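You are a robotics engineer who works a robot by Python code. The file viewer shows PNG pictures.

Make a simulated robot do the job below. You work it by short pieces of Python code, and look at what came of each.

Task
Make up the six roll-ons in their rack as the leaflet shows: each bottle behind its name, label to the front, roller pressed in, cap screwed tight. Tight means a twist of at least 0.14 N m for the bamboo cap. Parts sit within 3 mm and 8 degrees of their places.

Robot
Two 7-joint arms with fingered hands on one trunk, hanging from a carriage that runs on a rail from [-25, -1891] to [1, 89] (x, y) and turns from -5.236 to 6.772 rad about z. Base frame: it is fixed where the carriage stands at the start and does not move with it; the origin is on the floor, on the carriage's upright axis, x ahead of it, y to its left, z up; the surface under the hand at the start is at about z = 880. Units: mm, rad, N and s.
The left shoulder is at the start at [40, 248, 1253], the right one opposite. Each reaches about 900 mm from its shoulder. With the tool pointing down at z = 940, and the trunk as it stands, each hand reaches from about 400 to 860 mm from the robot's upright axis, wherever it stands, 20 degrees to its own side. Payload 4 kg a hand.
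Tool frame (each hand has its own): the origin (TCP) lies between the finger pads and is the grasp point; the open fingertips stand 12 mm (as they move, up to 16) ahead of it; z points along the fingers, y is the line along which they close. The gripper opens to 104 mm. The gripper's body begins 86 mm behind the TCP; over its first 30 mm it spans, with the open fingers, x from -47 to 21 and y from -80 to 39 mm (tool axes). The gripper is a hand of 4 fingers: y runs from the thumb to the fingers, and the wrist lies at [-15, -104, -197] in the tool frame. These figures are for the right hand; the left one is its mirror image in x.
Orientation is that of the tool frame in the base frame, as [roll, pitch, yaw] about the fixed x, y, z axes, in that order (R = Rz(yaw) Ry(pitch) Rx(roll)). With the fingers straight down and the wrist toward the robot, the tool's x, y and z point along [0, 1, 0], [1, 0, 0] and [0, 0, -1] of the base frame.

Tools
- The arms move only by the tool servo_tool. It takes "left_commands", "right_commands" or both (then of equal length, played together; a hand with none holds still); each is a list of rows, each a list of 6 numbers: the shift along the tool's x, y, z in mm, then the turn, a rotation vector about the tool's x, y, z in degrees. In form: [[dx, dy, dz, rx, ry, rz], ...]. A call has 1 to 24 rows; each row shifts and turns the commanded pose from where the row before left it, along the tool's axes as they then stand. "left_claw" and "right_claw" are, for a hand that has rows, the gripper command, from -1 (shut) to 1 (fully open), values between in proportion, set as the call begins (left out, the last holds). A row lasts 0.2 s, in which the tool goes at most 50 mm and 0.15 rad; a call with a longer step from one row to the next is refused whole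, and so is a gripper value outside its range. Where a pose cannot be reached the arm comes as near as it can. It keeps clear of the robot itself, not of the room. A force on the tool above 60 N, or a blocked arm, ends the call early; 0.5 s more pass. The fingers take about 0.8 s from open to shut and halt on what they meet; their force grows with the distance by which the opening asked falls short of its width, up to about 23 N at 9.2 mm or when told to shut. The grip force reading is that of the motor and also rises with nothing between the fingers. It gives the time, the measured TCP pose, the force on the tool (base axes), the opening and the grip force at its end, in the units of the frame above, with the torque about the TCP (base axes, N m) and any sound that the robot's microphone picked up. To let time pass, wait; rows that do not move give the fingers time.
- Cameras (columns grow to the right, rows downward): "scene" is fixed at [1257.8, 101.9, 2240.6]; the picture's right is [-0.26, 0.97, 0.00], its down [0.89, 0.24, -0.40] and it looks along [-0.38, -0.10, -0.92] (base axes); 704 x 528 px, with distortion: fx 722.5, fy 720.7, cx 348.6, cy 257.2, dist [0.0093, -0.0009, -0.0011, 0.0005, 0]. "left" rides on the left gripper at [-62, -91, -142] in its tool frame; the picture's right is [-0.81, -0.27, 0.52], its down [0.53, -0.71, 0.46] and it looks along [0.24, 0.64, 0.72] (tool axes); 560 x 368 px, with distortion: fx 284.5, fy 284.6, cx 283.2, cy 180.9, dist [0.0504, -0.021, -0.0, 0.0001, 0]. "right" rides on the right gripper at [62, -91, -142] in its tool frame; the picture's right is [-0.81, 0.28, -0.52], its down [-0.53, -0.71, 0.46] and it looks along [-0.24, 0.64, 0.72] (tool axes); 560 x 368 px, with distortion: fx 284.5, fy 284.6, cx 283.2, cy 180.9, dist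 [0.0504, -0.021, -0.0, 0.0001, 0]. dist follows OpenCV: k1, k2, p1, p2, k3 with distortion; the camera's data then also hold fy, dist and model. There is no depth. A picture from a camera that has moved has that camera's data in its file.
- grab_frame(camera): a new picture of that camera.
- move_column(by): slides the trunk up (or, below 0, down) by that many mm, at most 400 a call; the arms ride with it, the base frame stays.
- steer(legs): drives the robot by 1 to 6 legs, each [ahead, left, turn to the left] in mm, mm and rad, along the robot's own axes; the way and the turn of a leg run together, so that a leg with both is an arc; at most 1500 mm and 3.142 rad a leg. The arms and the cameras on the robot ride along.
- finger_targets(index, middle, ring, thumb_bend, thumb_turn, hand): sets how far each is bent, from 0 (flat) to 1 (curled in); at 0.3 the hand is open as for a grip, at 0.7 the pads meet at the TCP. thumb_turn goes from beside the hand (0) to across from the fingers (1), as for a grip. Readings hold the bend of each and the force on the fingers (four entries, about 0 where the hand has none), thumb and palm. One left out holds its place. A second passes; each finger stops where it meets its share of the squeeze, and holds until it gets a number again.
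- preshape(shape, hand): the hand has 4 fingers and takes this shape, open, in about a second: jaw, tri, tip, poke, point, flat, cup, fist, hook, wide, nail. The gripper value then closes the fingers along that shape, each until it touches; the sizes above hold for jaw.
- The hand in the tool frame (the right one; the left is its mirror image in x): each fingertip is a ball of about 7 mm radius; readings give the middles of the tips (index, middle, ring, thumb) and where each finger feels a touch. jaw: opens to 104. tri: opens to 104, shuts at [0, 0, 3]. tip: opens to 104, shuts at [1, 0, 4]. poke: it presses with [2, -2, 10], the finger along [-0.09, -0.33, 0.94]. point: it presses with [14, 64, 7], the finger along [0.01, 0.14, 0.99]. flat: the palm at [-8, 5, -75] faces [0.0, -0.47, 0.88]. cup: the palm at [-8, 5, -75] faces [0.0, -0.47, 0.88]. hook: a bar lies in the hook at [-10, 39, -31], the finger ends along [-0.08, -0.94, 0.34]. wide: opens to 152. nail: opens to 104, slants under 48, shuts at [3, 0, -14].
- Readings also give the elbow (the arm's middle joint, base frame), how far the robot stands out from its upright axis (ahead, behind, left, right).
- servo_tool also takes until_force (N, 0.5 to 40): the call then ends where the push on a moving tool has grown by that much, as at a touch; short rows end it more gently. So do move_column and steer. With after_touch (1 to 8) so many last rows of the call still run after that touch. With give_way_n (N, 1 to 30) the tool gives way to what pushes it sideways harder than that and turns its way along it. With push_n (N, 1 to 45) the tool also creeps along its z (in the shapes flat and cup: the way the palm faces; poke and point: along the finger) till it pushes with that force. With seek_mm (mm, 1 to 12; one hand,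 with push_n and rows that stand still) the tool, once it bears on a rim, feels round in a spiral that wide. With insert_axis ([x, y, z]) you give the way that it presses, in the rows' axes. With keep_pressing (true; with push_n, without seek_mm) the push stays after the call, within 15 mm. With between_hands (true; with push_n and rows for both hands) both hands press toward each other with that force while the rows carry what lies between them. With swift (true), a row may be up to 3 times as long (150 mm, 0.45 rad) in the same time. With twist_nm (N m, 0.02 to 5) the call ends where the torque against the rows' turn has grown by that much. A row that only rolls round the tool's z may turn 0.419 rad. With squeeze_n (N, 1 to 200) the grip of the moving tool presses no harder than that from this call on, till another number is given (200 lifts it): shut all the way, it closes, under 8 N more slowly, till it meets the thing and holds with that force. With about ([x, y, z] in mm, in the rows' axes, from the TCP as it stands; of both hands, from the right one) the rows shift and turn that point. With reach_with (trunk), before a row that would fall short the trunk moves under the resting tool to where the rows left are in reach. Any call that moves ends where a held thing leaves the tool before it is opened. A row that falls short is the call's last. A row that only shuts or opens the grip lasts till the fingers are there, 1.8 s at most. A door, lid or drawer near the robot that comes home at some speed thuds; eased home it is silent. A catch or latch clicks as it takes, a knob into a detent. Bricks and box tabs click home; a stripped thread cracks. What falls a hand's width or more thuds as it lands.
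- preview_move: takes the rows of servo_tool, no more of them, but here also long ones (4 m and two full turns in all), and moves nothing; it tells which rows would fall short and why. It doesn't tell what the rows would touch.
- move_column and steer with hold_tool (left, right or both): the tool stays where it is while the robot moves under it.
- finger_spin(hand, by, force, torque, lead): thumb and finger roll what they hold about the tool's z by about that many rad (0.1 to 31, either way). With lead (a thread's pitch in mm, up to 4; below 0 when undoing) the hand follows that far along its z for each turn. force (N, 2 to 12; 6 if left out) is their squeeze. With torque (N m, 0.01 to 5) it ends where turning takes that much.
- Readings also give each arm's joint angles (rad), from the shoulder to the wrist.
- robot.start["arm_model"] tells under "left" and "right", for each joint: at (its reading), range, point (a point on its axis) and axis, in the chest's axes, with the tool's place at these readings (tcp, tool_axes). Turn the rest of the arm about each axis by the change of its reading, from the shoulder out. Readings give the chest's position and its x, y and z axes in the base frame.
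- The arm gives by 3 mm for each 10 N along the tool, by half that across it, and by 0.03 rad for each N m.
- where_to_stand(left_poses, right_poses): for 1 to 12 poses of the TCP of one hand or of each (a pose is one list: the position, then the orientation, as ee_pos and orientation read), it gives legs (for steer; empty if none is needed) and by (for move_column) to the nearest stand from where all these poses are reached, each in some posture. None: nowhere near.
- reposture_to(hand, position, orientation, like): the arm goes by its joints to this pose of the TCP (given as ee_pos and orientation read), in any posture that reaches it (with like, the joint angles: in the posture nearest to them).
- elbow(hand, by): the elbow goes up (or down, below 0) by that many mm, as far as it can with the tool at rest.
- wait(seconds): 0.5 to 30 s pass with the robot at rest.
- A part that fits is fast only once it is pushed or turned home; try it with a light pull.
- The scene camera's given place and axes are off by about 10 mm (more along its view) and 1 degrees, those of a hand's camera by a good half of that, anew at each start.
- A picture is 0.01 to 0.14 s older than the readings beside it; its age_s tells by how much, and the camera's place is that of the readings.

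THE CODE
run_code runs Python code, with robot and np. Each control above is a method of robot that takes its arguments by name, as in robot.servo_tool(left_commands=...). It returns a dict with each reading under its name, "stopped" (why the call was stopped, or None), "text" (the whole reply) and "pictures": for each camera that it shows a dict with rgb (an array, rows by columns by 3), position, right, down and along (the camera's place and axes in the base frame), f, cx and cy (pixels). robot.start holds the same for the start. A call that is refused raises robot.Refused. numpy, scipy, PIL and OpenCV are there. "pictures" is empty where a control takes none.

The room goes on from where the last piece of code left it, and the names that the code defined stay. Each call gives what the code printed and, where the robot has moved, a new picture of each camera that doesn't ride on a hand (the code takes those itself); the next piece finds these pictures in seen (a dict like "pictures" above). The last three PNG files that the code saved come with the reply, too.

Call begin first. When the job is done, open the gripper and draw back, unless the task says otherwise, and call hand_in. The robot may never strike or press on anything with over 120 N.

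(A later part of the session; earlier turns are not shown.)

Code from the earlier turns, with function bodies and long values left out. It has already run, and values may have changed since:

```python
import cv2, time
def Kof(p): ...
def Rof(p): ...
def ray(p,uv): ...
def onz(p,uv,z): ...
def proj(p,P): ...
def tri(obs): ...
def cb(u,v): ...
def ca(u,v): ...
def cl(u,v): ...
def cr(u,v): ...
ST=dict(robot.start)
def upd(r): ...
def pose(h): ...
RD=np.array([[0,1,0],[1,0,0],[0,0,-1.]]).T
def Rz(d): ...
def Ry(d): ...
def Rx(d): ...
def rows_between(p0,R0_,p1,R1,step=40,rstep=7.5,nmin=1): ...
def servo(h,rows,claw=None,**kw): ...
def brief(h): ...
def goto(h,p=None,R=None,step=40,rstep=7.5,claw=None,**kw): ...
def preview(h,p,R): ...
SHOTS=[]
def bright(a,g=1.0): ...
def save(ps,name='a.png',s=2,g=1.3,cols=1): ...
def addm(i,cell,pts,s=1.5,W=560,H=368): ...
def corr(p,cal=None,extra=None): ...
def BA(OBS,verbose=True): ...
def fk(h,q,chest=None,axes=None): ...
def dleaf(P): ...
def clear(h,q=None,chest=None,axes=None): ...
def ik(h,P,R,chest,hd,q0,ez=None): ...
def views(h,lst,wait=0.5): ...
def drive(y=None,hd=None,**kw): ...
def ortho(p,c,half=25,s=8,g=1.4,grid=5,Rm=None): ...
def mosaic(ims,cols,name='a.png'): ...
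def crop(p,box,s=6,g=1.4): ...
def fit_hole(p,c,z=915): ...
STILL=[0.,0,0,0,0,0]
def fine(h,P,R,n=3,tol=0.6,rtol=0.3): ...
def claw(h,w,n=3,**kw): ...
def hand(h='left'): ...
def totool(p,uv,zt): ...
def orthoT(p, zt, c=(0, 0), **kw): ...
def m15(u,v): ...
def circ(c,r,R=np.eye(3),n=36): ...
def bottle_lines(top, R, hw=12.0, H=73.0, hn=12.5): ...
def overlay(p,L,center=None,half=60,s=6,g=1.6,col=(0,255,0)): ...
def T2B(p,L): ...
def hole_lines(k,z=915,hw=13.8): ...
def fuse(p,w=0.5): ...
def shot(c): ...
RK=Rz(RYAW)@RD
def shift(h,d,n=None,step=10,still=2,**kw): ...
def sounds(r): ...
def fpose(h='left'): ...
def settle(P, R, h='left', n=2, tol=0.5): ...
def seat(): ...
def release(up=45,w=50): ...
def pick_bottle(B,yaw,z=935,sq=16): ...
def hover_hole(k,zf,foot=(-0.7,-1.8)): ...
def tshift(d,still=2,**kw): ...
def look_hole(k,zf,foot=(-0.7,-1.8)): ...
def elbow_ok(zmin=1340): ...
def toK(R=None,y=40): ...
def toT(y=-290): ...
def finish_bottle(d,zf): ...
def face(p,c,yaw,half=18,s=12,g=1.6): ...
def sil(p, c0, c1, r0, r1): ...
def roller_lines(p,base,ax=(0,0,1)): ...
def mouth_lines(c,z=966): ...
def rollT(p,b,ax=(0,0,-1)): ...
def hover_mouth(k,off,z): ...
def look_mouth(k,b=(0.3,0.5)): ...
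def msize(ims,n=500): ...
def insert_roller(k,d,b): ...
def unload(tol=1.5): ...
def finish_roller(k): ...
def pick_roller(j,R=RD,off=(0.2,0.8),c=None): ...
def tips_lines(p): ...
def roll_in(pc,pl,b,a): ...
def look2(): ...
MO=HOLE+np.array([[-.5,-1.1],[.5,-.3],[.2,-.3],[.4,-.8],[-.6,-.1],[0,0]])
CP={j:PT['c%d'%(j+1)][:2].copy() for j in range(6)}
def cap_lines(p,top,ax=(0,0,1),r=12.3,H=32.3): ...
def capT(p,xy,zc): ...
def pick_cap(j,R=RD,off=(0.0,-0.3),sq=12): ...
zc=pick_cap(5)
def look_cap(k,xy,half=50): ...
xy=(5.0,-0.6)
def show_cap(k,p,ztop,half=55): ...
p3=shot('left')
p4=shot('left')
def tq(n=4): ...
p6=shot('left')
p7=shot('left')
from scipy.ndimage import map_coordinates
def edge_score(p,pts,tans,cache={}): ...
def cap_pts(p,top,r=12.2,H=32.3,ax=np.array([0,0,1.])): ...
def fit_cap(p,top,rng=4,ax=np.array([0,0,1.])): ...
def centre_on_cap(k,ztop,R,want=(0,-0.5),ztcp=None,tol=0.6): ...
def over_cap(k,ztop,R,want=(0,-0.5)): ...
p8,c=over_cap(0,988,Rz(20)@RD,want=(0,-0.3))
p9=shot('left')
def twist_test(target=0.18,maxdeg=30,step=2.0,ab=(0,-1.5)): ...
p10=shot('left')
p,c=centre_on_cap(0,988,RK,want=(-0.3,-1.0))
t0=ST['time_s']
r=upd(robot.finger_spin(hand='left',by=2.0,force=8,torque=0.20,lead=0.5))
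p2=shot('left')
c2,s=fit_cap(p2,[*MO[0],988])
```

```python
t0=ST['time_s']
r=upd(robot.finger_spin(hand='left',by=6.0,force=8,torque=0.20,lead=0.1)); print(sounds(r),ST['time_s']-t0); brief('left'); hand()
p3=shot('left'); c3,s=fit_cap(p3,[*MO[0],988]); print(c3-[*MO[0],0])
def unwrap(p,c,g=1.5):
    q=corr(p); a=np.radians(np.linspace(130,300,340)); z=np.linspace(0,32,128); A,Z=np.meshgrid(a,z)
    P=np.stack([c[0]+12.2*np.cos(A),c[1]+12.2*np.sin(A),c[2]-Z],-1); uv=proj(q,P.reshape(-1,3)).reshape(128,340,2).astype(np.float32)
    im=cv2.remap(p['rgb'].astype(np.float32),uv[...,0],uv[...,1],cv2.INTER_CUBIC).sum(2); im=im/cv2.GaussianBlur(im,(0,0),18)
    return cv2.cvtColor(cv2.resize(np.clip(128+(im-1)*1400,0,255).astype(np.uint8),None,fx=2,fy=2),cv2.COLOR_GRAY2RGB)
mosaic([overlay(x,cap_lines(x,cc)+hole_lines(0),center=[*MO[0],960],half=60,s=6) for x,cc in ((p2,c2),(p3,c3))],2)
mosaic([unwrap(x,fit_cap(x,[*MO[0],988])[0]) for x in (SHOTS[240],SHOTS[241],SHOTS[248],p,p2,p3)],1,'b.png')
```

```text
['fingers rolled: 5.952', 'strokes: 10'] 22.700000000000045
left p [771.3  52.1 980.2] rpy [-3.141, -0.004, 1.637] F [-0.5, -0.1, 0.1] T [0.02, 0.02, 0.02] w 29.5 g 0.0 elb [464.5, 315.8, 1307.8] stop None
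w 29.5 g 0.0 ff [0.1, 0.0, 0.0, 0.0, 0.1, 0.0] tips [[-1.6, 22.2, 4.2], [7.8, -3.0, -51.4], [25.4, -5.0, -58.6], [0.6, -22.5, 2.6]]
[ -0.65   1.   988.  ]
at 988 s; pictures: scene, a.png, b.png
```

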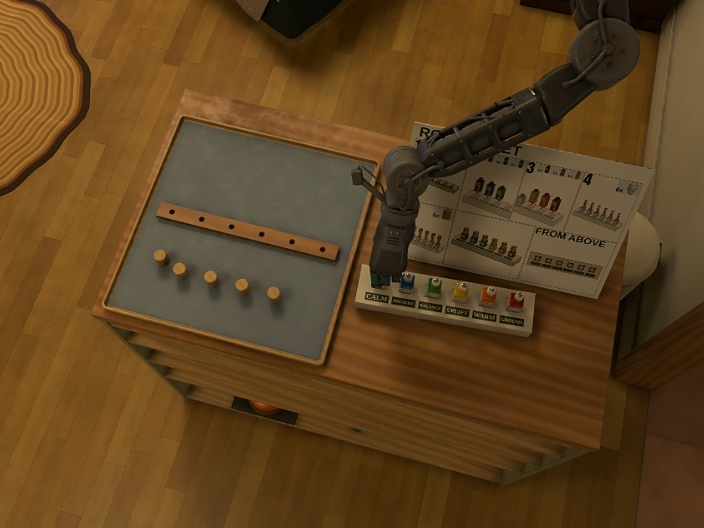

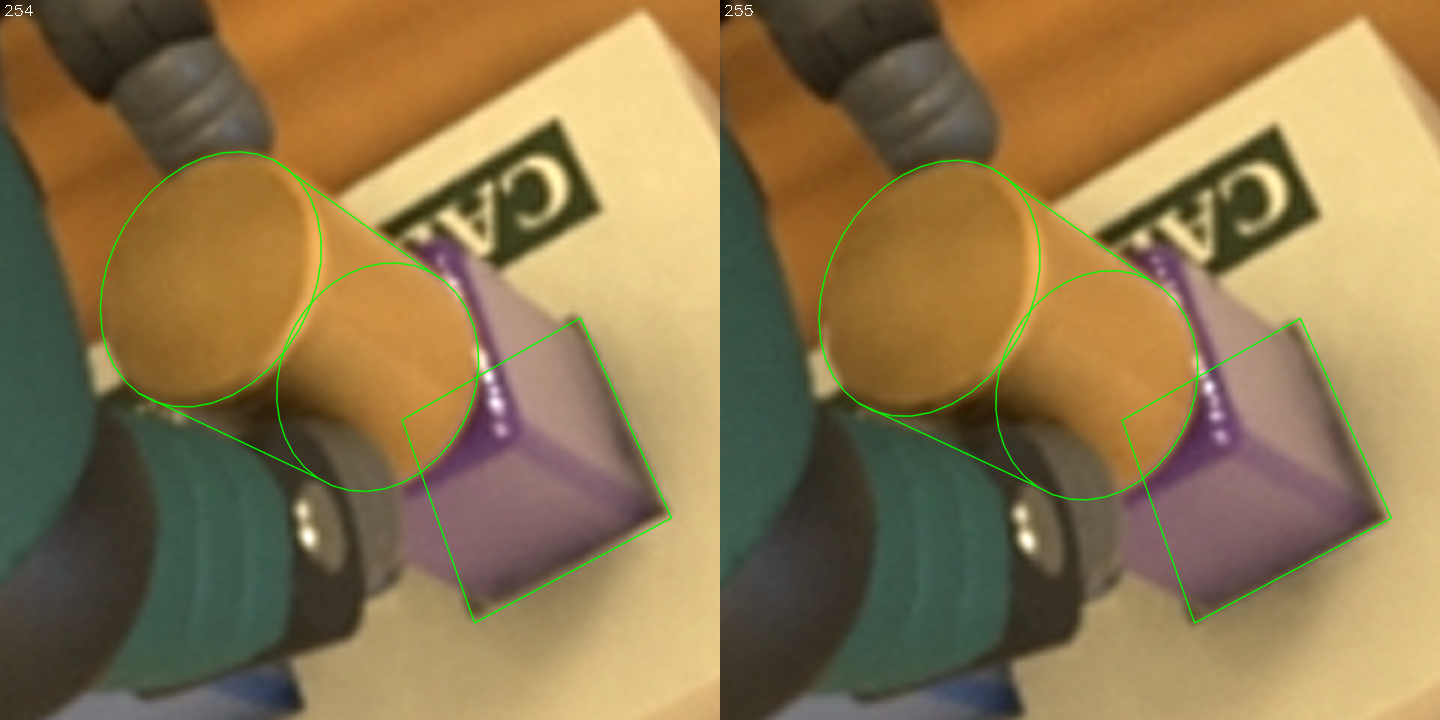

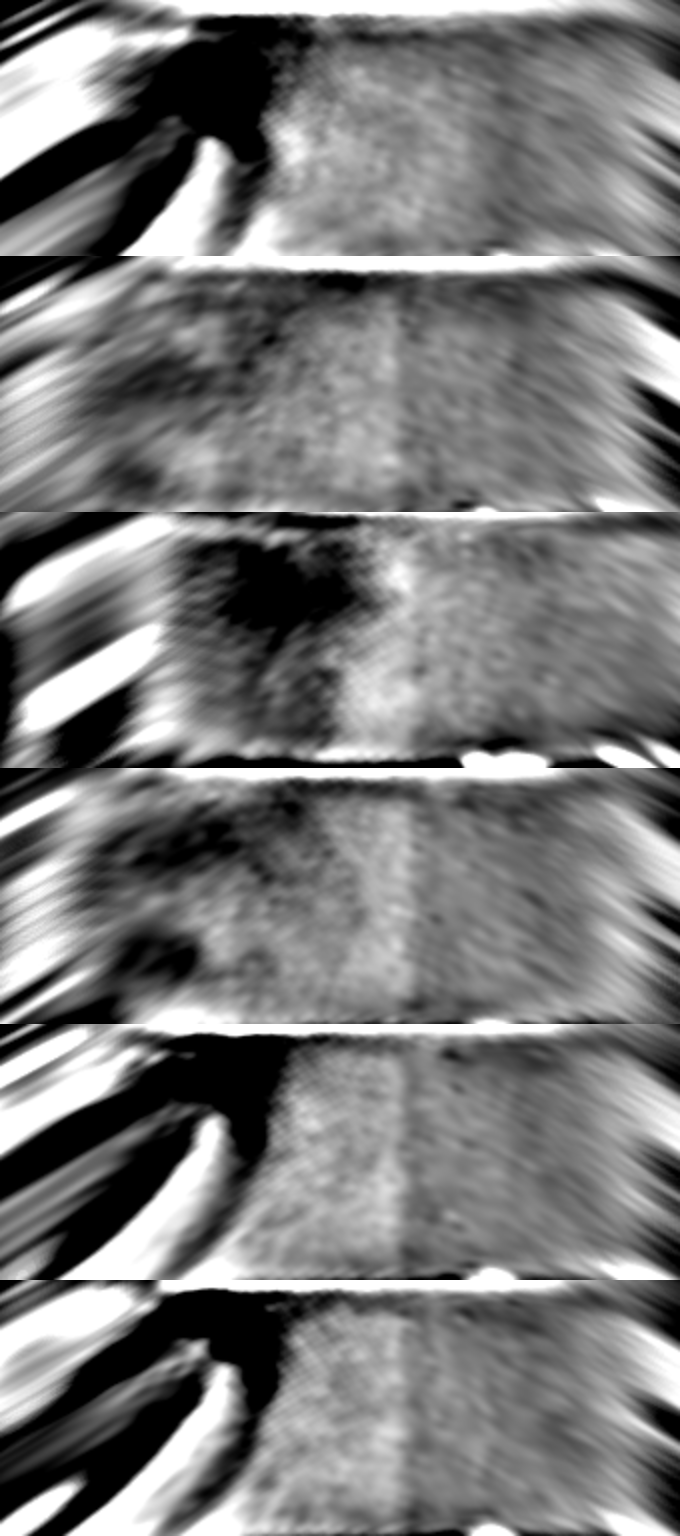

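```python
def centre_cap_at(c0,want,tol=0.6,n=3):
    for i in range(n+1):
        p=shot('left'); c,s=fit_cap(p,c0); e=p['tR'].T@(c-p['tp']); d=e[:2]-want; print('cap in tool',e,round(s,2))
        if np.abs(d).max()<tol or i==n: return p,c
        servo('left',[[0.35*d[0],0.35*d[1],0,0,0,0]]*2+[STILL]*2)
def inhand_cap(p,zc):
    # separate fits of the top and bottom rims give place and tilt
    best=None; ax=-p['tR'][:,2]; c,s=fit_cap(p,p['tp']+p['tR']@[0,-1,zc-32.3],rng=7,ax=ax)
    return (p['tR'].T@(c-p['tp']))[:2],s
def pick_cap(j,R=RD,want=(-0.4,-1.2),sq=8):
    P=np.array([*CP[j],909])-R@[want[0],want[1],0]
    goto('left',[P[0],P[1],1000],R); goto('left',[P[0],P[1],935],R,step=15); upd(robot.wait(seconds=0.5)); p0=shot('left')
    r=shift('left',[*(0.7*(P-p0['tp'])[:2]),P[2]-p0['tp'][2]],step=3,until_force=2.5); print(clear('left'),r['stopped'])
    if r['stopped']: raise RuntimeError('touch')
    p1,c=centre_cap_at([*CP[j],917.8],want)
    r=claw('left',0,n=7,squeeze_n=sq); hand(); p2=shot('left')
    shift('left',[0,0,10],step=2); r=shift('left',[0,0,55],step=12); p4=shot('left'); hand()
    zc=p2['tp'][2]-885.5; xy,s=inhand_cap(p4,zc); print('zc',zc,'xy',xy,s)
    mosaic([overlay(x,capT(x,xy,zc),center=x['tp']+x['tR']@[0,0,8],half=42,s=5) for x in (p1,p2,p4)],3,'c.png')
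    return zc,xy
def leave_cap():
    claw('left',42,n=3); shift('left',[0,0,40],step=8,until_force=3)
def fetch_cap(j,k):
    global zc,xy
    toT(float(CP[j][1]-170)); upd(robot.preshape(shape='tri',hand='left')); claw('left',42,n=5)
    zc,xy=pick_cap(j)
    y0=ST['robot x, y, heading'][1]
    goto('left',[780,y0+60,1090],RK,step=30); elbow_ok(); drive(40); print(clear('left'))
    p=hover_mouth(k,xy,1020); hand(); xy,s=inhand_cap(p,zc); print(xy,s); mosaic(msize(look_cap(k,xy)),2)
leave_cap(); fetch_cap(4,1)
```

```text
drive [-4.7, -309.5, -0.716] [-3.7, -310.0, 1448.6] None
[195, 145, 233, 237] None
cap in tool [-0.31 -2.06 -7.11] 3.23
cap in tool [-0.34 -1.7  -8.67] 3.39
w 19.4 g 8.5 ff [3.8, 3.4, 0.1, 0.1, 6.6, 0.1] tips [[-8.8, 14.3, 4.1], [8.9, 15.8, 4.2], [24.8, -4.6, -65.8], [-0.2, -18.5, 3.2]]
w 19.4 g 7.6 ff [4.0, 3.4, 0.1, 0.1, 6.8, 0.1] tips [[-8.8, 14.3, 4.1], [8.9, 15.8, 4.2], [24.8, -4.6, -65.8], [-0.2, -18.5, 3.2]]
zc 23.733251489262784 xy [-0.65  0.35] 3.007343230933858
drive [0.6, 43.3, -0.717] [0.7, 41.1, 1447.6] None
[232, 176, 188, 190]
[-0.19  0.25  0.89] [212, 121, 137, 144]
w 19.4 g 8.3 ff [4.1, 3.4, 0.0, 0.0, 6.7, 0.0] tips [[-8.8, 14.3, 4.1], [8.9, 15.8, 4.2], [24.8, -4.6, -65.8], [-0.2, -18.5, 3.2]]
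[-0.93  0.09] 2.8472837147704095
[ 767.29  104.22 1020.89] cap bottom [ -0.33   0.1  997.15]
at 1019 s; pictures: scene, c.png, a.png
```

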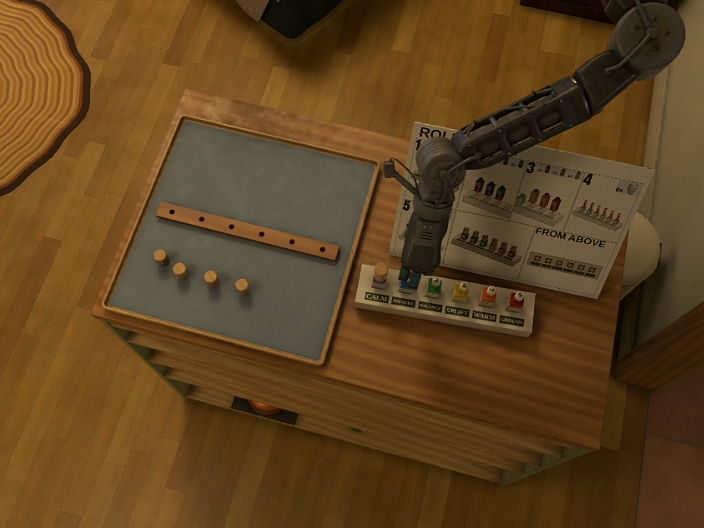

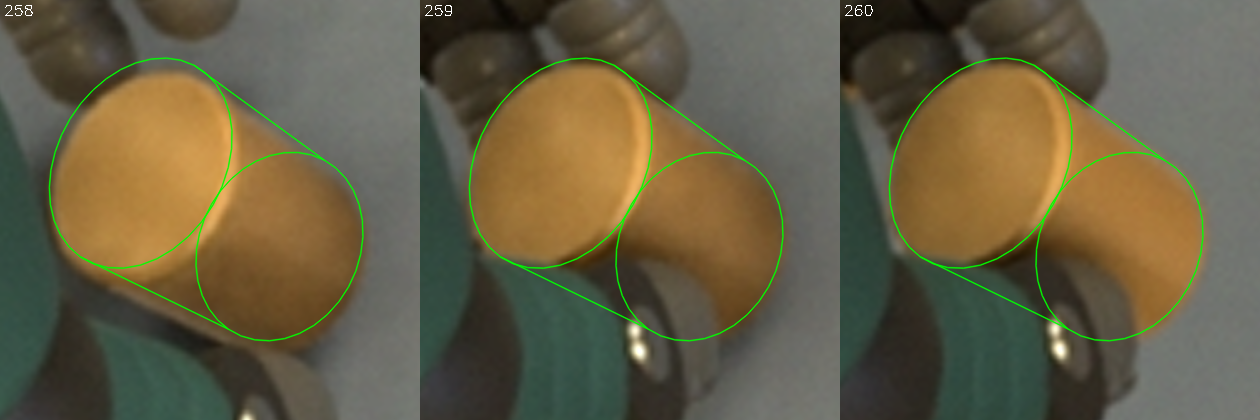

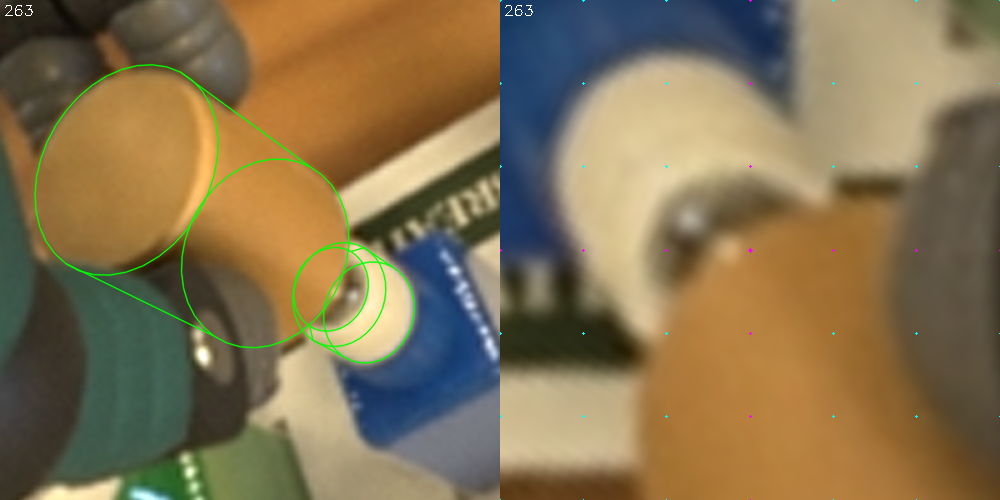

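```python
def set_cap(k,d=(0,0)):
    r=servo('left',[[d[0]/5,d[1]/5,4,0,0,0]]*5+[STILL]*2,until_force=2.5)
    if not r['stopped']: r=shift('left',[0,0,-26],step=1.3,until_force=2.5)
    brief('left'); ims=look_cap(k,xy)[:1]; zbot=SHOTS[-1]['tp'][2]-zc
    if not r['stopped'] or zbot>963.5: mosaic(ims,1); raise RuntimeError('cap not on the thread %.1f'%zbot)
    r=servo('left',[STILL]*3+[[0,0,0,0,0,5]]*7,push_n=3,twist_nm=0.15,about=[float(xy[0]),float(xy[1]),0]); brief('left'); print(sounds(r),clear('left')); hand()
    unload(); claw('left',38,n=4); shift('left',[0,0,2],step=3)
    goto('left',[MO[k][0]+1,MO[k][1],984],RK,rstep=6); upd(robot.preshape(shape='tip',hand='left')); claw('left',40,n=5)
    p,c=centre_on_cap(k,993.3,RK,want=(-0.3,-1.0),ztcp=983); return p,c
def spin(k,by,force=10,torque=0.19,lead=2.5):
    t0=ST['time_s']; r=upd(robot.finger_spin(hand='left',by=by,force=force,torque=torque,lead=lead)); print(sounds(r),round(ST['time_s']-t0)); brief('left'); hand()
    p=shot('left'); c,s=fit_cap(p,[*MO[k],988]); print('cap',c-[*MO[k],0],'in tool',p['tR'].T@(c-p['tp']),round(s,2)); return r,p,c
def capview(k,p,c): return overlay(p,cap_lines(p,c)+hole_lines(k),center=[*MO[k],960],half=60,s=5)
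p,c=set_cap(1)
r,p2,c2=spin(1,15)
mosaic([capview(1,p,c),capview(1,p2,c2)],2)
```

```text
left p [768.4 104.4 986.5] rpy [3.137, -0.005, 1.637] F [-0.1, -0.1, 0.5] T [0.01, 0.02, -0.01] w 18.4 g 7.9 elb [451.6, 354.5, 1322.4] stop stopped in row 14 (left hand): the force on the tool changed by as much as was asked; the commanded pose now lies on the row's line, as far along as the tool got
[768.3  104.28 986.82] cap bottom [  0.7    0.16 963.08]
left p [769.2 104.3 985.3] rpy [3.141, -0.008, 1.031] F [-1.4, 0.0, 2.8] T [0.02, -0.02, 0.02] w 18.8 g 8.5 elb [451.7, 375.3, 1349.3] stop None
["left joints allow a turn about the tool's z of: [0.0, -2.269]"] [219, 112, 142, 141]
w 18.8 g 8.5 ff [4.5, 3.9, 0.0, 0.0, 8.0, 0.1] tips [[-8.8, 14.3, 4.1], [9.0, 14.8, 3.9], [24.8, -4.6, -65.8], [-0.8, -17.8, 3.2]]
cap in tool [ 0.28 -1.7  -9.55] 2.93
cap in tool [ 0.42 -0.7  -9.86] 3.09
cap in tool [-0.72 -1.39 -9.39] 3.01
['fingers rolled: 15.01', 'strokes: 23'] 48
left p [770.9 104.7 977.8] rpy [-3.139, 0.004, 1.636] F [-0.5, 0.7, 0.3] T [0.0, 0.01, 0.01] w 27.3 g 0.0 elb [447.7, 356.4, 1318.2] stop None
w 27.3 g 0.0 ff [0.0, 0.1, 0.1, 0.1, 0.1, 0.0] tips [[-0.3, 20.9, 4.5], [8.4, -3.3, -50.7], [24.8, -4.3, -58.8], [-0.6, -21.5, 2.8]]
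cap [ -0.3  -0.3 988. ] in tool [-1.48 -2.85 -9.58] 3.04
at 1086 s; pictures: scene, a.png
```

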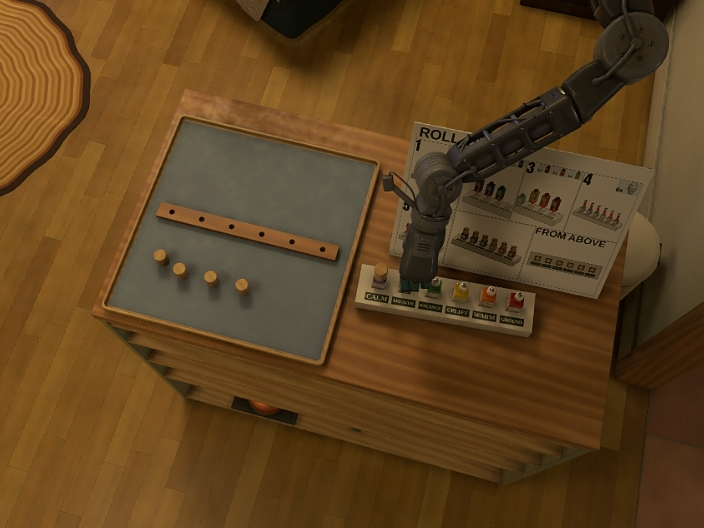

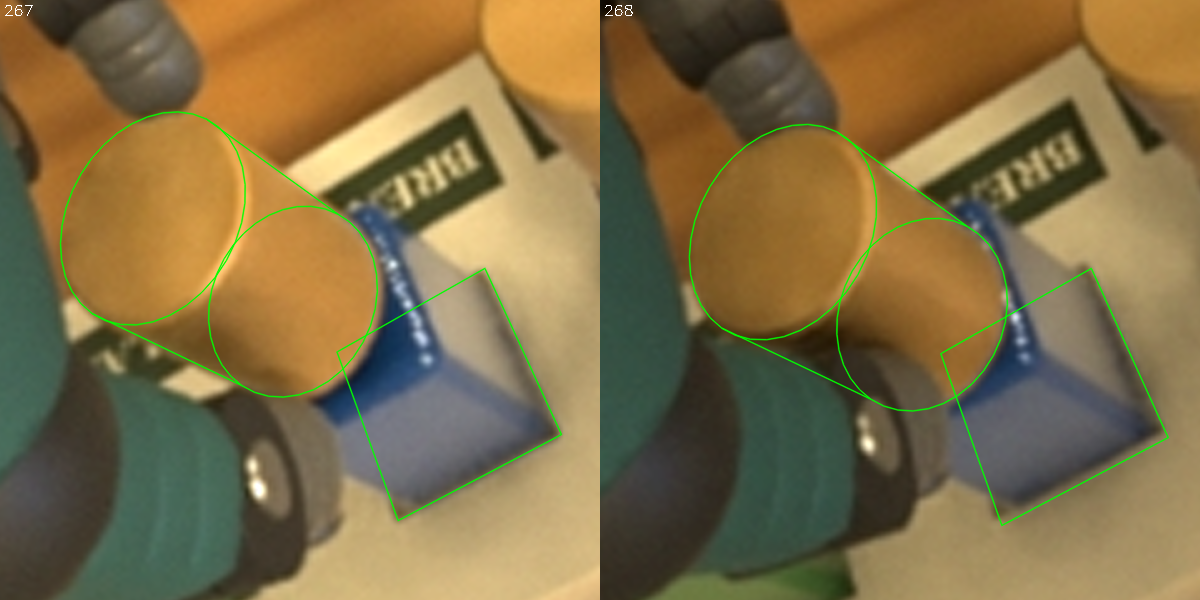

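```python
r,p3,c3=spin(1,6,lead=0.3)
mosaic([capview(1,p2,c2),capview(1,p3,c3)],2); mosaic([unwrap(x,cc) for x,cc in ((p2,c2),(p3,c3))],1,'b.png')
```

```text
['fingers rolled: 5.986', 'strokes: 11'] 24
left p [770.6 104.9 978.3] rpy [-3.139, 0.004, 1.636] F [-0.7, 0.3, -0.3] T [0.01, -0.01, -0.02] w 27.3 g 0.1 elb [447.7, 356.4, 1318.2] stop None
w 27.3 g 0.1 ff [0.0, 0.1, 0.1, 0.0, 0.0, 0.0] tips [[-0.8, 21.1, 4.5], [7.4, -3.2, -49.8], [25.0, -6.7, -59.3], [-0.2, -23.3, 3.3]]
cap [ -0.3   -0.15 988.  ] in tool [-1.54 -2.6  -9.08] 2.97
at 1110 s; pictures: scene, a.png, b.png
```

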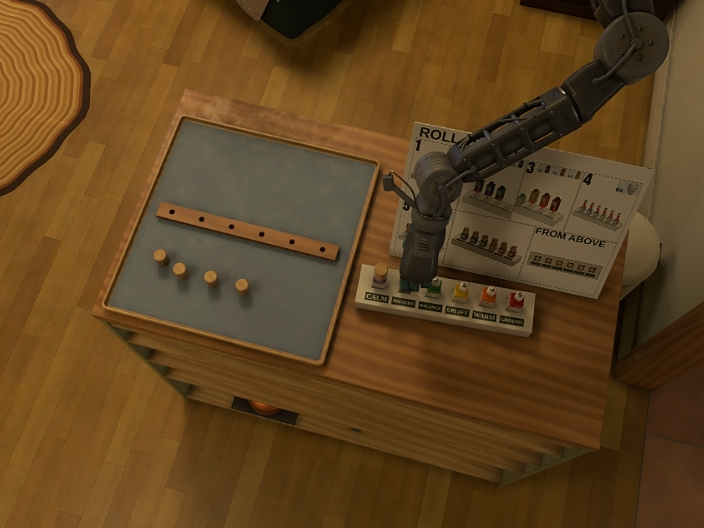

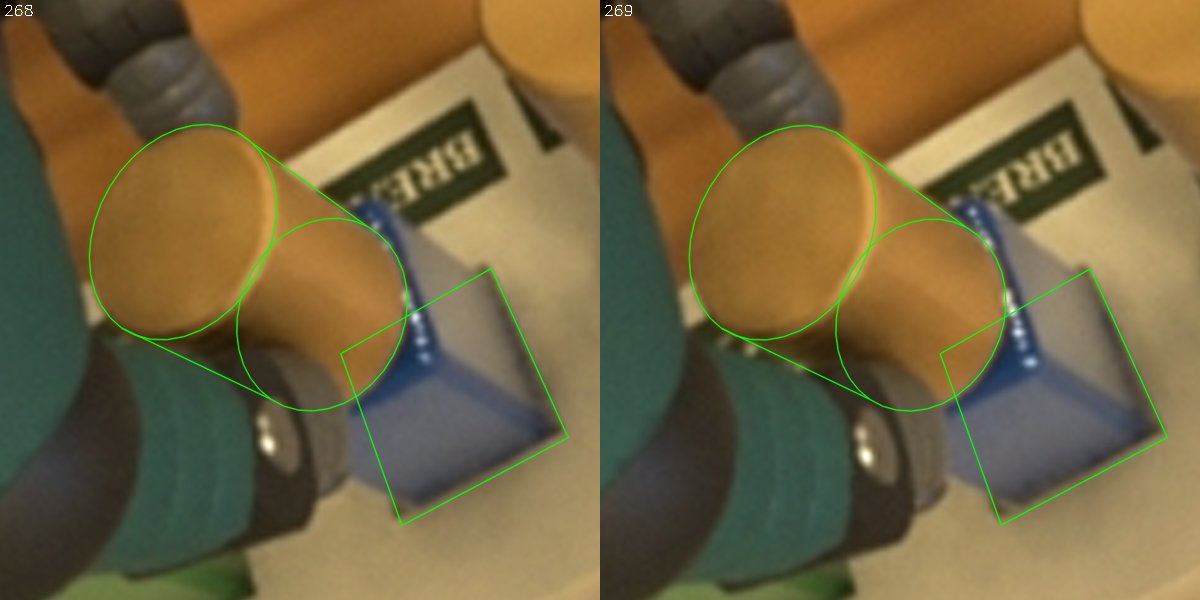

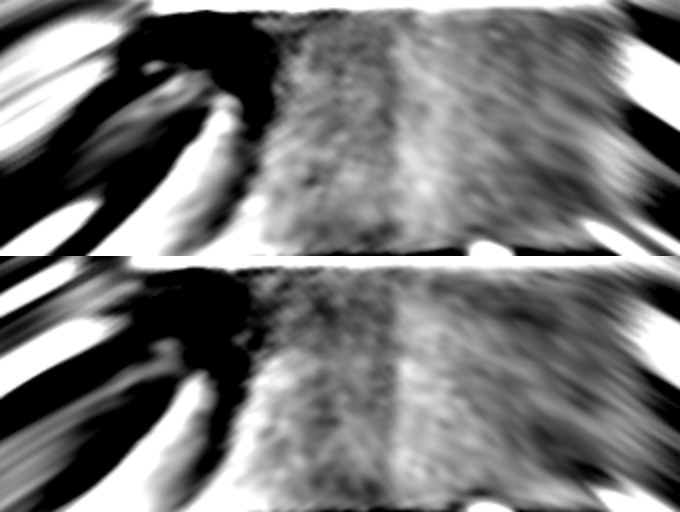

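```python
def grip_cap(k,sq=16,yaw=22,want=(0.0,-1.2),zt=976):
    R=Rz(yaw)@RD
    claw('left',40,n=3); shift('left',[0,0,36],step=9,until_force=3,still=0); upd(robot.preshape(shape='tri',hand='left')); claw('left',38,n=5)
    P=np.array([*MO[k],zt])-R@[want[0],want[1],0]
    goto('left',[P[0],P[1],1005],R,rstep=6); goto('left',P,R,step=4,until_force=3); upd(robot.wait(seconds=0.5))
    p,c=centre_on_cap(k,988,R,want,ztcp=zt)
    claw('left',0,n=7,squeeze_n=sq); hand(); t=tq(2); print(t,clear('left')); tips=np.array(ST['left_fingertips'])
    ok=np.hypot(t[3],t[4])<3.5 and ST['left_finger forces'][4]>5 and abs(tips[0,1]-tips[1,1])<6 and abs(tips[3,0])<3
    return ok,p,c
def wrist_twist(tn=0.19,n=24,st=1.0):
    y0=ST['left_orientation'][2]
    r=servo('left',[[0,0,0,0,0,st]]*n,twist_nm=tn,about=[0,-1.5,0]); print('turned',round(np.degrees(y0-ST['left_orientation'][2]),1),ST['left_wrist_torque'],ST['left_ft_force'],[s for s in sounds(r) if 'joints' not in s]); hand()
    t=tq(4); print('held',t); return r,t
ok,p4,c4=grip_cap(1); print(ok)
if ok: r,t=wrist_twist()
p5=shot('left'); mosaic([capview(1,p4,c4),capview(1,p5,c4)],2)
```

```text
cap in tool [  0.35  -2.51 -11.33] 3.15
cap in tool [  0.56  -1.25 -11.15] 3.15
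w 17.2 g 16.3 ff [8.1, 6.4, 0.1, 0.1, 14.9, 0.0] tips [[-9.4, 15.4, 4.0], [9.0, 16.2, 2.8], [24.7, -4.6, -64.1], [0.4, -16.6, 2.9]]
[-0.03  0.    0.01 -0.8   0.45 -0.4 ] [176, 89, 121, 126]
True
turned 23.8 [0.0, 0.04, 0.19] [-1.2, -1.4, 2.4] []
w 17.1 g 15.6 ff [5.0, 10.9, 0.0, 0.0, 17.7, 0.0] tips [[-9.3, 11.8, 2.9], [9.0, 16.2, 2.8], [24.9, -3.6, -66.2], [-0.5, -16.0, 2.7]]
held [ 0.01  0.02  0.18 -1.15 -2.42  1.98]
at 1139 s; pictures: scene, a.png
```

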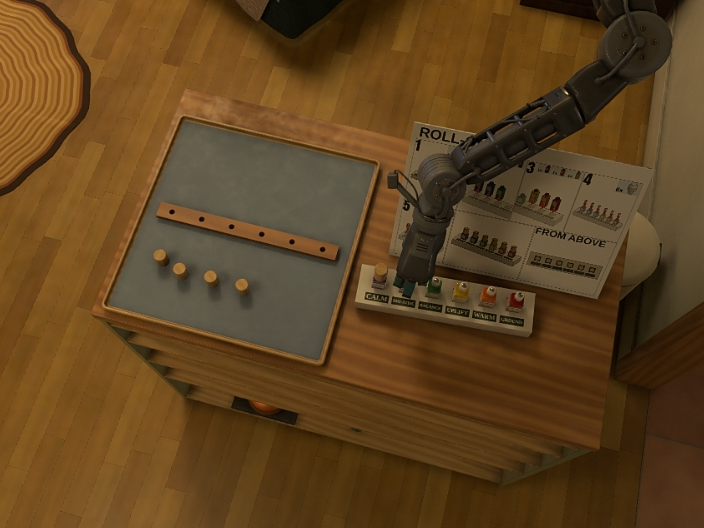

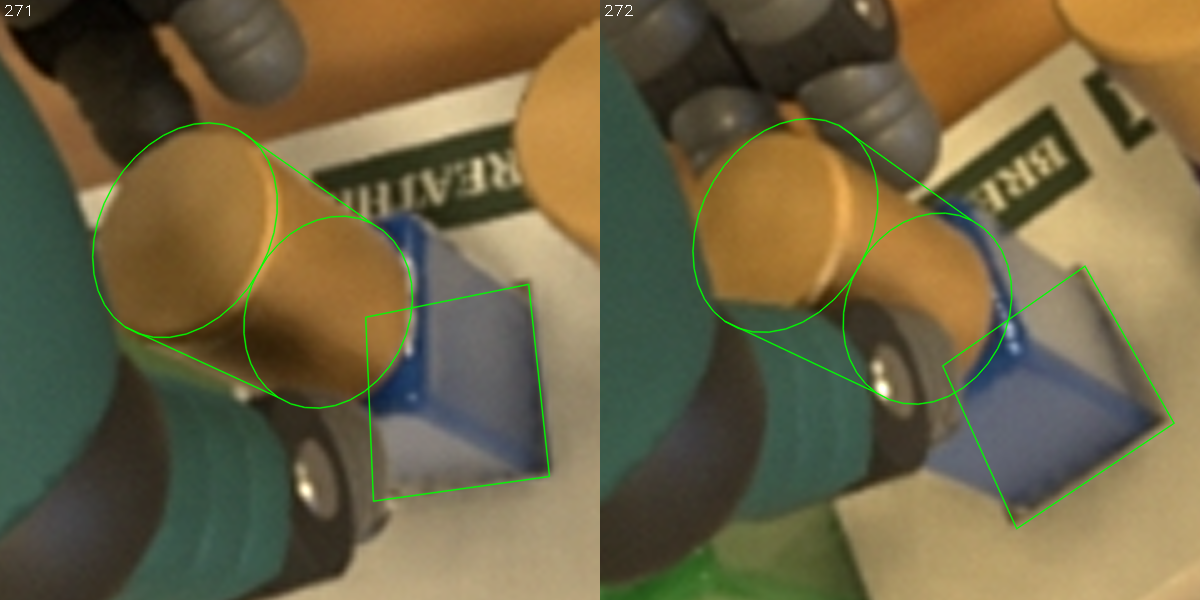

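```python
def top_up(target=0.2,n=4):
    for i in range(n):
        r=servo('left',[[0,0,0,0,0,1.0]]*2+[STILL],about=[1.5,-1.5,0]); t=tq(3); tips=np.array(ST['left_fingertips']); print(t,ST['left_finger forces'],tips[[0,1,3],:2].ravel(),[s for s in sounds(r) if 'joints' not in s])
        if t[2]>target or np.hypot(t[3],t[4])>4.5 or abs(tips[3,0])>3: break
    return t
def let_go(k):
    servo('left',[[0,0,0,0,0,-1.5]]*2+[STILL])
    for w in (24,31,40): claw('left',w,n=3)
    p=shot('left'); c,s=fit_cap(p,[*MO[k],988]); print('cap',c-[*MO[k],0],round(s,2)); shift('left',[0,0,40],step=8,until_force=3); return p,c
t=top_up(); p6,c6=let_go(1)
mosaic([capview(1,p6,c6)],1); mosaic([unwrap(x,cc) for x,cc in ((p3,c3),(p6,c6))],1,'b.png')
```

```text
[-0.01  0.01  0.21 -1.37 -2.6   1.13] [5.3, 11.5, 0.0, 0.0, 18.1, 0.0] [ -8.4  12.4   9.   16.2   0.1 -15.8] []
cap [ -0.85  -1.   988.  ] 3.46
at 1148 s; pictures: scene, a.png, b.png
```

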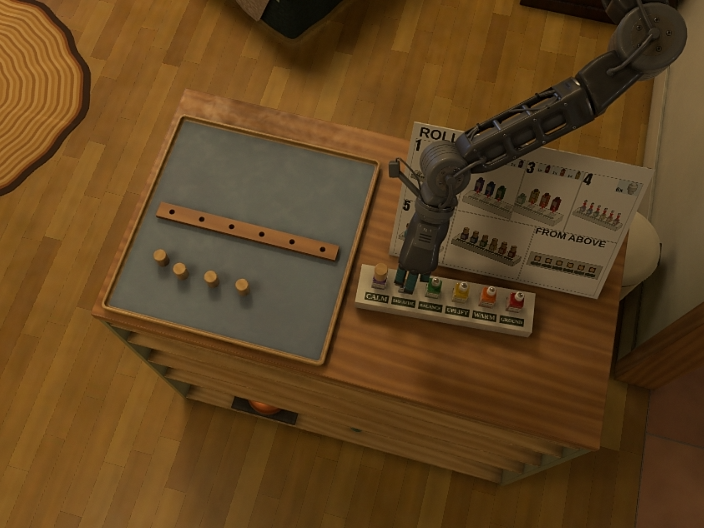

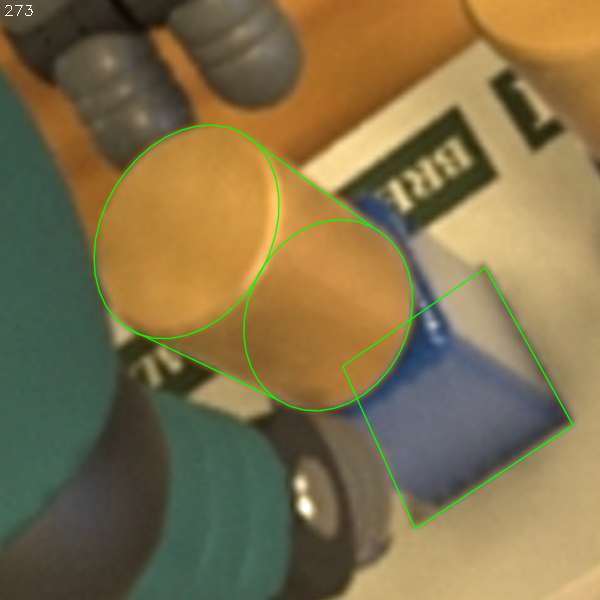

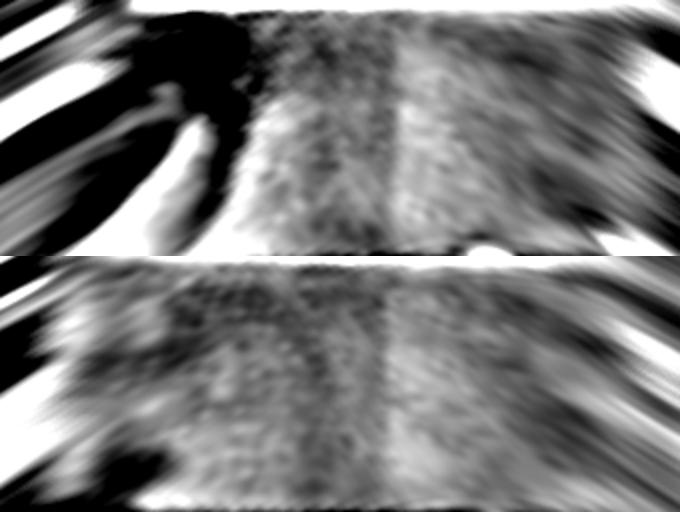

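```python
fetch_cap(3,2)
```

```text
drive [-9.6, -373.3, -0.714] [-4.0, -375.3, 1450.5] None
[232, 202, 286, 290] None
cap in tool [-2.14 -1.22 -8.55] 3.37
cap in tool [ 1.21 -0.73 -7.18] 3.2
cap in tool [-0.5  -1.79 -7.42] 3.17
w 18.9 g 8.0 ff [4.5, 3.2, 0.0, 0.1, 7.2, 0.0] tips [[-9.0, 16.4, 4.1], [8.9, 14.8, 2.8], [25.1, -4.1, -65.6], [-0.1, -16.6, 2.7]]
w 18.2 g 8.4 ff [4.7, 3.3, 0.1, 0.0, 7.4, 0.0] tips [[-9.0, 16.4, 4.1], [8.9, 14.8, 2.8], [25.1, -4.1, -65.6], [-0.1, -16.6, 2.7]]
zc 24.75283815329351 xy [-0.5   1.65] 3.0600574818598263
drive [-2.8, 40.8, -0.716] [1.6, 39.2, 1451.8] None
[230, 181, 199, 200]
[ 0.59 -0.07  0.82] [243, 126, 136, 142]
w 17.4 g 7.6 ff [5.0, 3.8, 0.1, 0.1, 7.6, 0.1] tips [[-10.9, 15.1, 4.4], [8.8, 15.2, 3.9], [25.1, -4.1, -65.6], [-1.3, -17.6, 2.8]]
[-1.18  1.58] 3.0213768655830027
[ 763.    155.58 1020.82] cap bottom [  0.54  -0.88 996.07]
at 1178 s; pictures: scene, c.png, a.png
```

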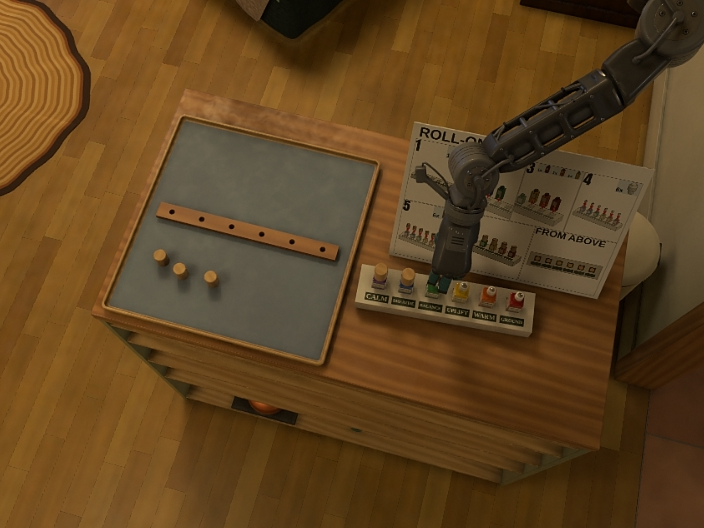

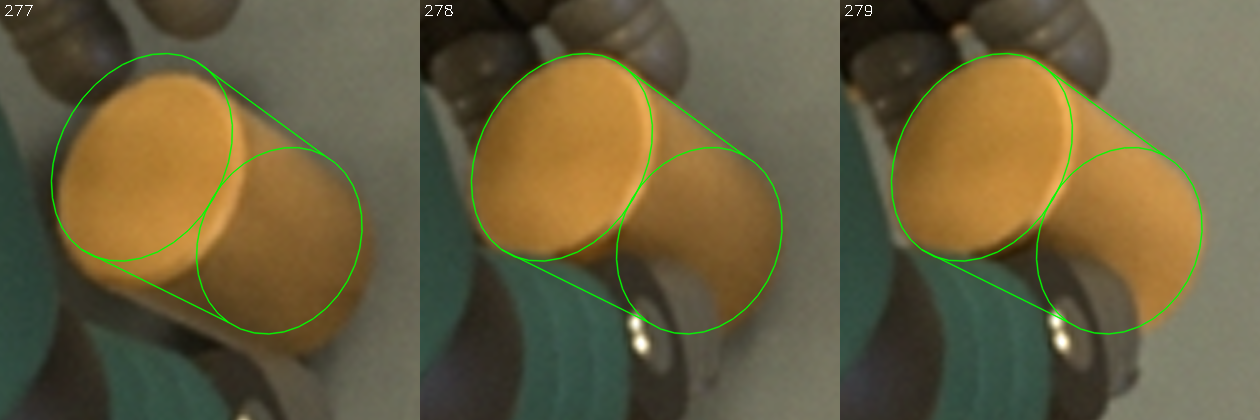

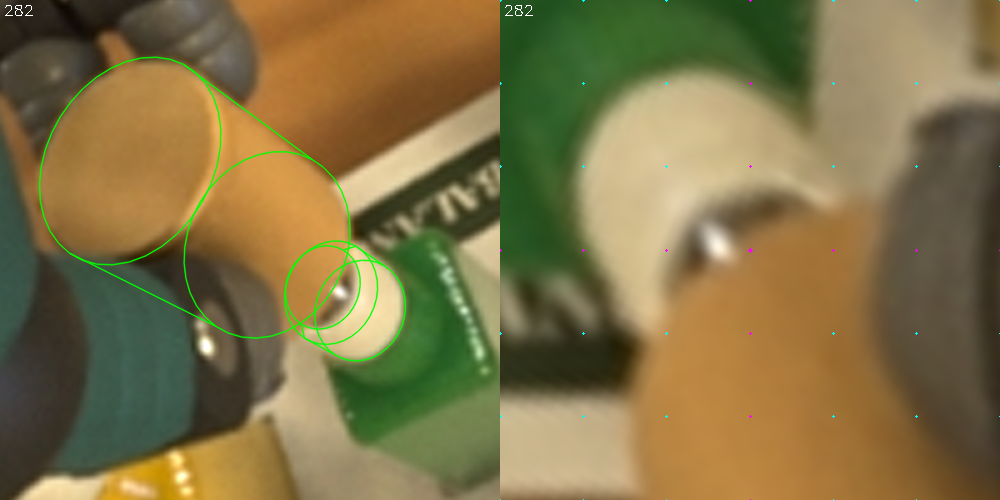

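```python
p,c=set_cap(2,(0.9,-0.4))
r,p2,c2=spin(2,15)
mosaic([capview(2,p,c),capview(2,p2,c2)],2)
```

```text
left p [763.4 156.2 985.1] rpy [-3.14, 0.005, 1.639] F [1.2, 0.4, 1.1] T [0.0, -0.02, 0.0] w 18.0 g 8.3 elb [440.7, 386.9, 1351.1] stop stopped in row 14 (left hand): the force on the tool changed by as much as was asked; the commanded pose now lies on the row's line, as far along as the tool got
[763.61 156.45 985.04] cap bottom [  1.17  -0.   960.29]
left p [764.1 156.4 984.4] rpy [3.138, 0.002, 1.023] F [1.1, -0.3, 2.2] T [0.0, -0.01, 0.05] w 18.0 g 8.4 elb [441.3, 397.5, 1371.6] stop None
["left joints allow a turn about the tool's z of: [0.0, 0.0]"] [245, 116, 140, 138]
w 18.0 g 8.4 ff [6.2, 3.4, 0.0, 0.0, 7.6, 0.0] tips [[-7.8, 15.0, 3.9], [9.6, 14.4, 3.9], [25.1, -4.1, -65.6], [-0.6, -16.5, 3.5]]
cap in tool [-0.04 -0.65 -8.45] 3.11
['fingers rolled: 14.975', 'strokes: 25'] 52
left p [766.4 155.4 982.1] rpy [-3.14, 0.003, 1.639] F [-0.8, -0.4, -0.7] T [0.02, 0.03, 0.0] w 30.1 g 0.1 elb [441.4, 384.5, 1343.3] stop None
w 30.1 g 0.1 ff [0.0, 0.1, 0.1, 0.1, 0.0, 0.0] tips [[-1.3, 20.9, 4.0], [8.2, -4.4, -50.7], [24.5, -6.9, -57.8], [1.4, -22.4, 2.0]]
cap [ -0.65  -0.85 988.  ] in tool [-0.48 -2.49 -6.79] 3.24
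at 1248 s; pictures: scene, a.png
```

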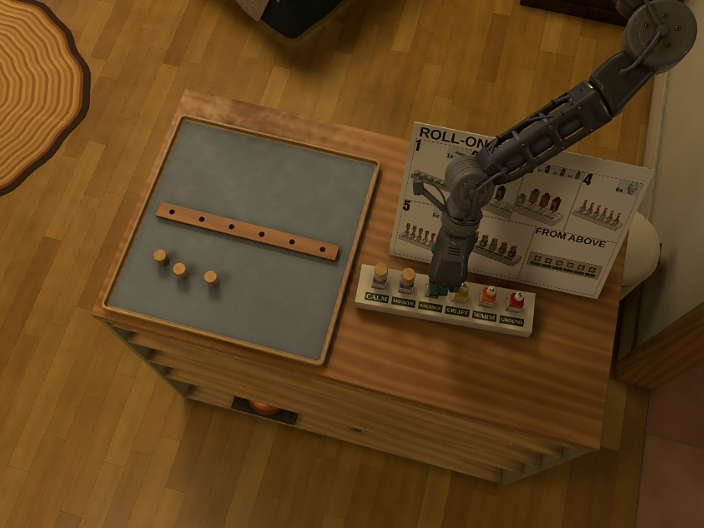

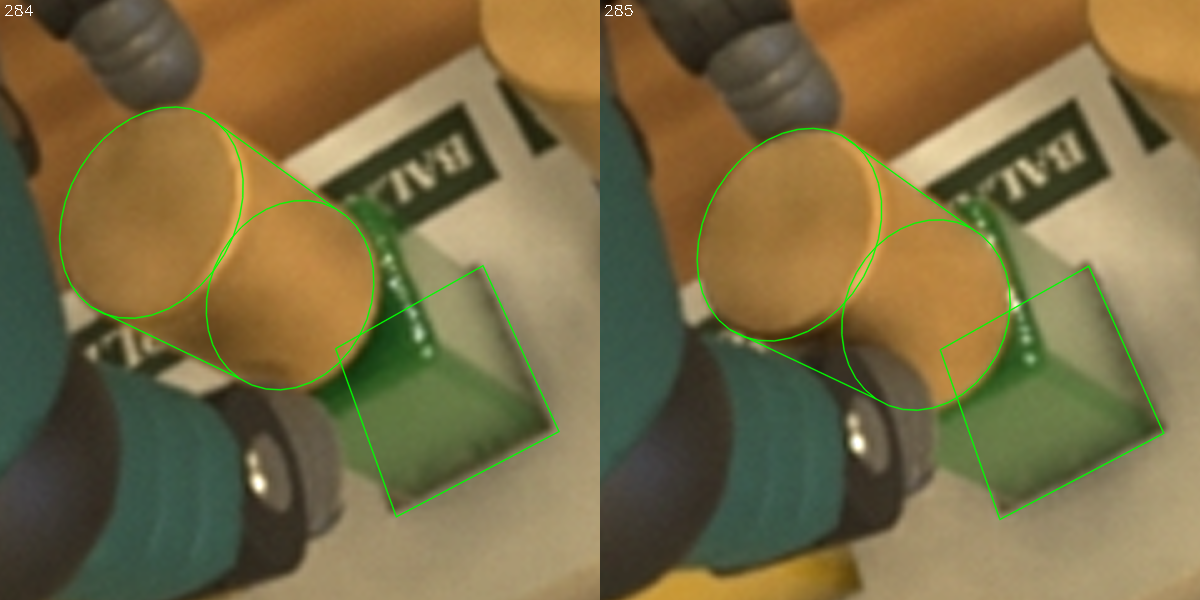

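```python
TW={0:0.18,1:0.21}
def tighten(k):
    ok,p4,c4=grip_cap(k); print(ok)
    if not ok:
        mosaic([capview(k,shot('left'),c4)],1); return False
    r,t=wrist_twist(); best=t[2]
    if t[2]<0.2 and np.hypot(t[3],t[4])<4.5: t=top_up(); best=max(best,t[2])
    p5=shot('left'); p6,c6=let_go(k); TW[k]=round(float(best),3); print('TW',TW)
    mosaic([capview(k,p4,c4),capview(k,p5,c4),capview(k,p6,c6)],3,'b.png'); return best>0.185
good=tighten(2)
if good: fetch_cap(2,3)
```

```text
cap in tool [ -0.89  -1.76 -11.23] 3.43
cap in tool [ -0.02  -0.69 -11.81] 3.41
w 15.3 g 15.7 ff [8.3, 7.3, 0.1, 0.0, 14.4, 0.0] tips [[-8.8, 12.6, 3.9], [9.0, 13.1, 4.5], [25.2, -5.2, -65.5], [0.2, -18.2, 2.9]]
[ 0.01 -0.03  0.01  1.   -0.25 -0.5 ] [197, 89, 116, 120]
True
turned 23.6 [-0.01, -0.01, 0.19] [0.0, -2.7, 0.8] []
w 14.0 g 15.4 ff [6.0, 11.0, 0.0, 0.0, 16.2, 0.0] tips [[-8.3, 11.8, 4.6], [8.7, 14.6, 3.3], [24.7, -4.5, -65.5], [1.4, -17.7, 3.2]]
held [ 0.01 -0.05  0.06  0.77  0.05  0.13]
[ 0.   -0.02 -0.01  0.27  0.27 -0.27] [10.9, 9.5, 0.0, 0.1, 15.5, 0.0] [ -8.   12.    9.   13.4   0.1 -18.1] []
[ 0.    0.01 -0.    0.1  -0.33  0.23] [10.9, 9.3, 0.1, 0.0, 15.6, 0.0] [ -8.   12.    9.   13.4  -1.1 -18.2] []
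[ 0.01 -0.01  0.01 -0.43  0.1   0.03] [10.2, 7.6, 0.0, 0.1, 15.1, 0.1] [ -9.5  13.2  10.   13.1  -0.1 -19. ] []
[-0.01  0.    0.    0.13 -0.27  0.67] [10.1, 7.8, 0.0, 0.0, 14.9, 0.0] [ -9.5  13.2  10.   13.1  -0.1 -19. ] []
cap [ -0.65  -0.15 988.  ] 3.44
TW {0: 0.18, 1: 0.21, 2: 0.055}
at 1288 s; pictures: scene, b.png
```

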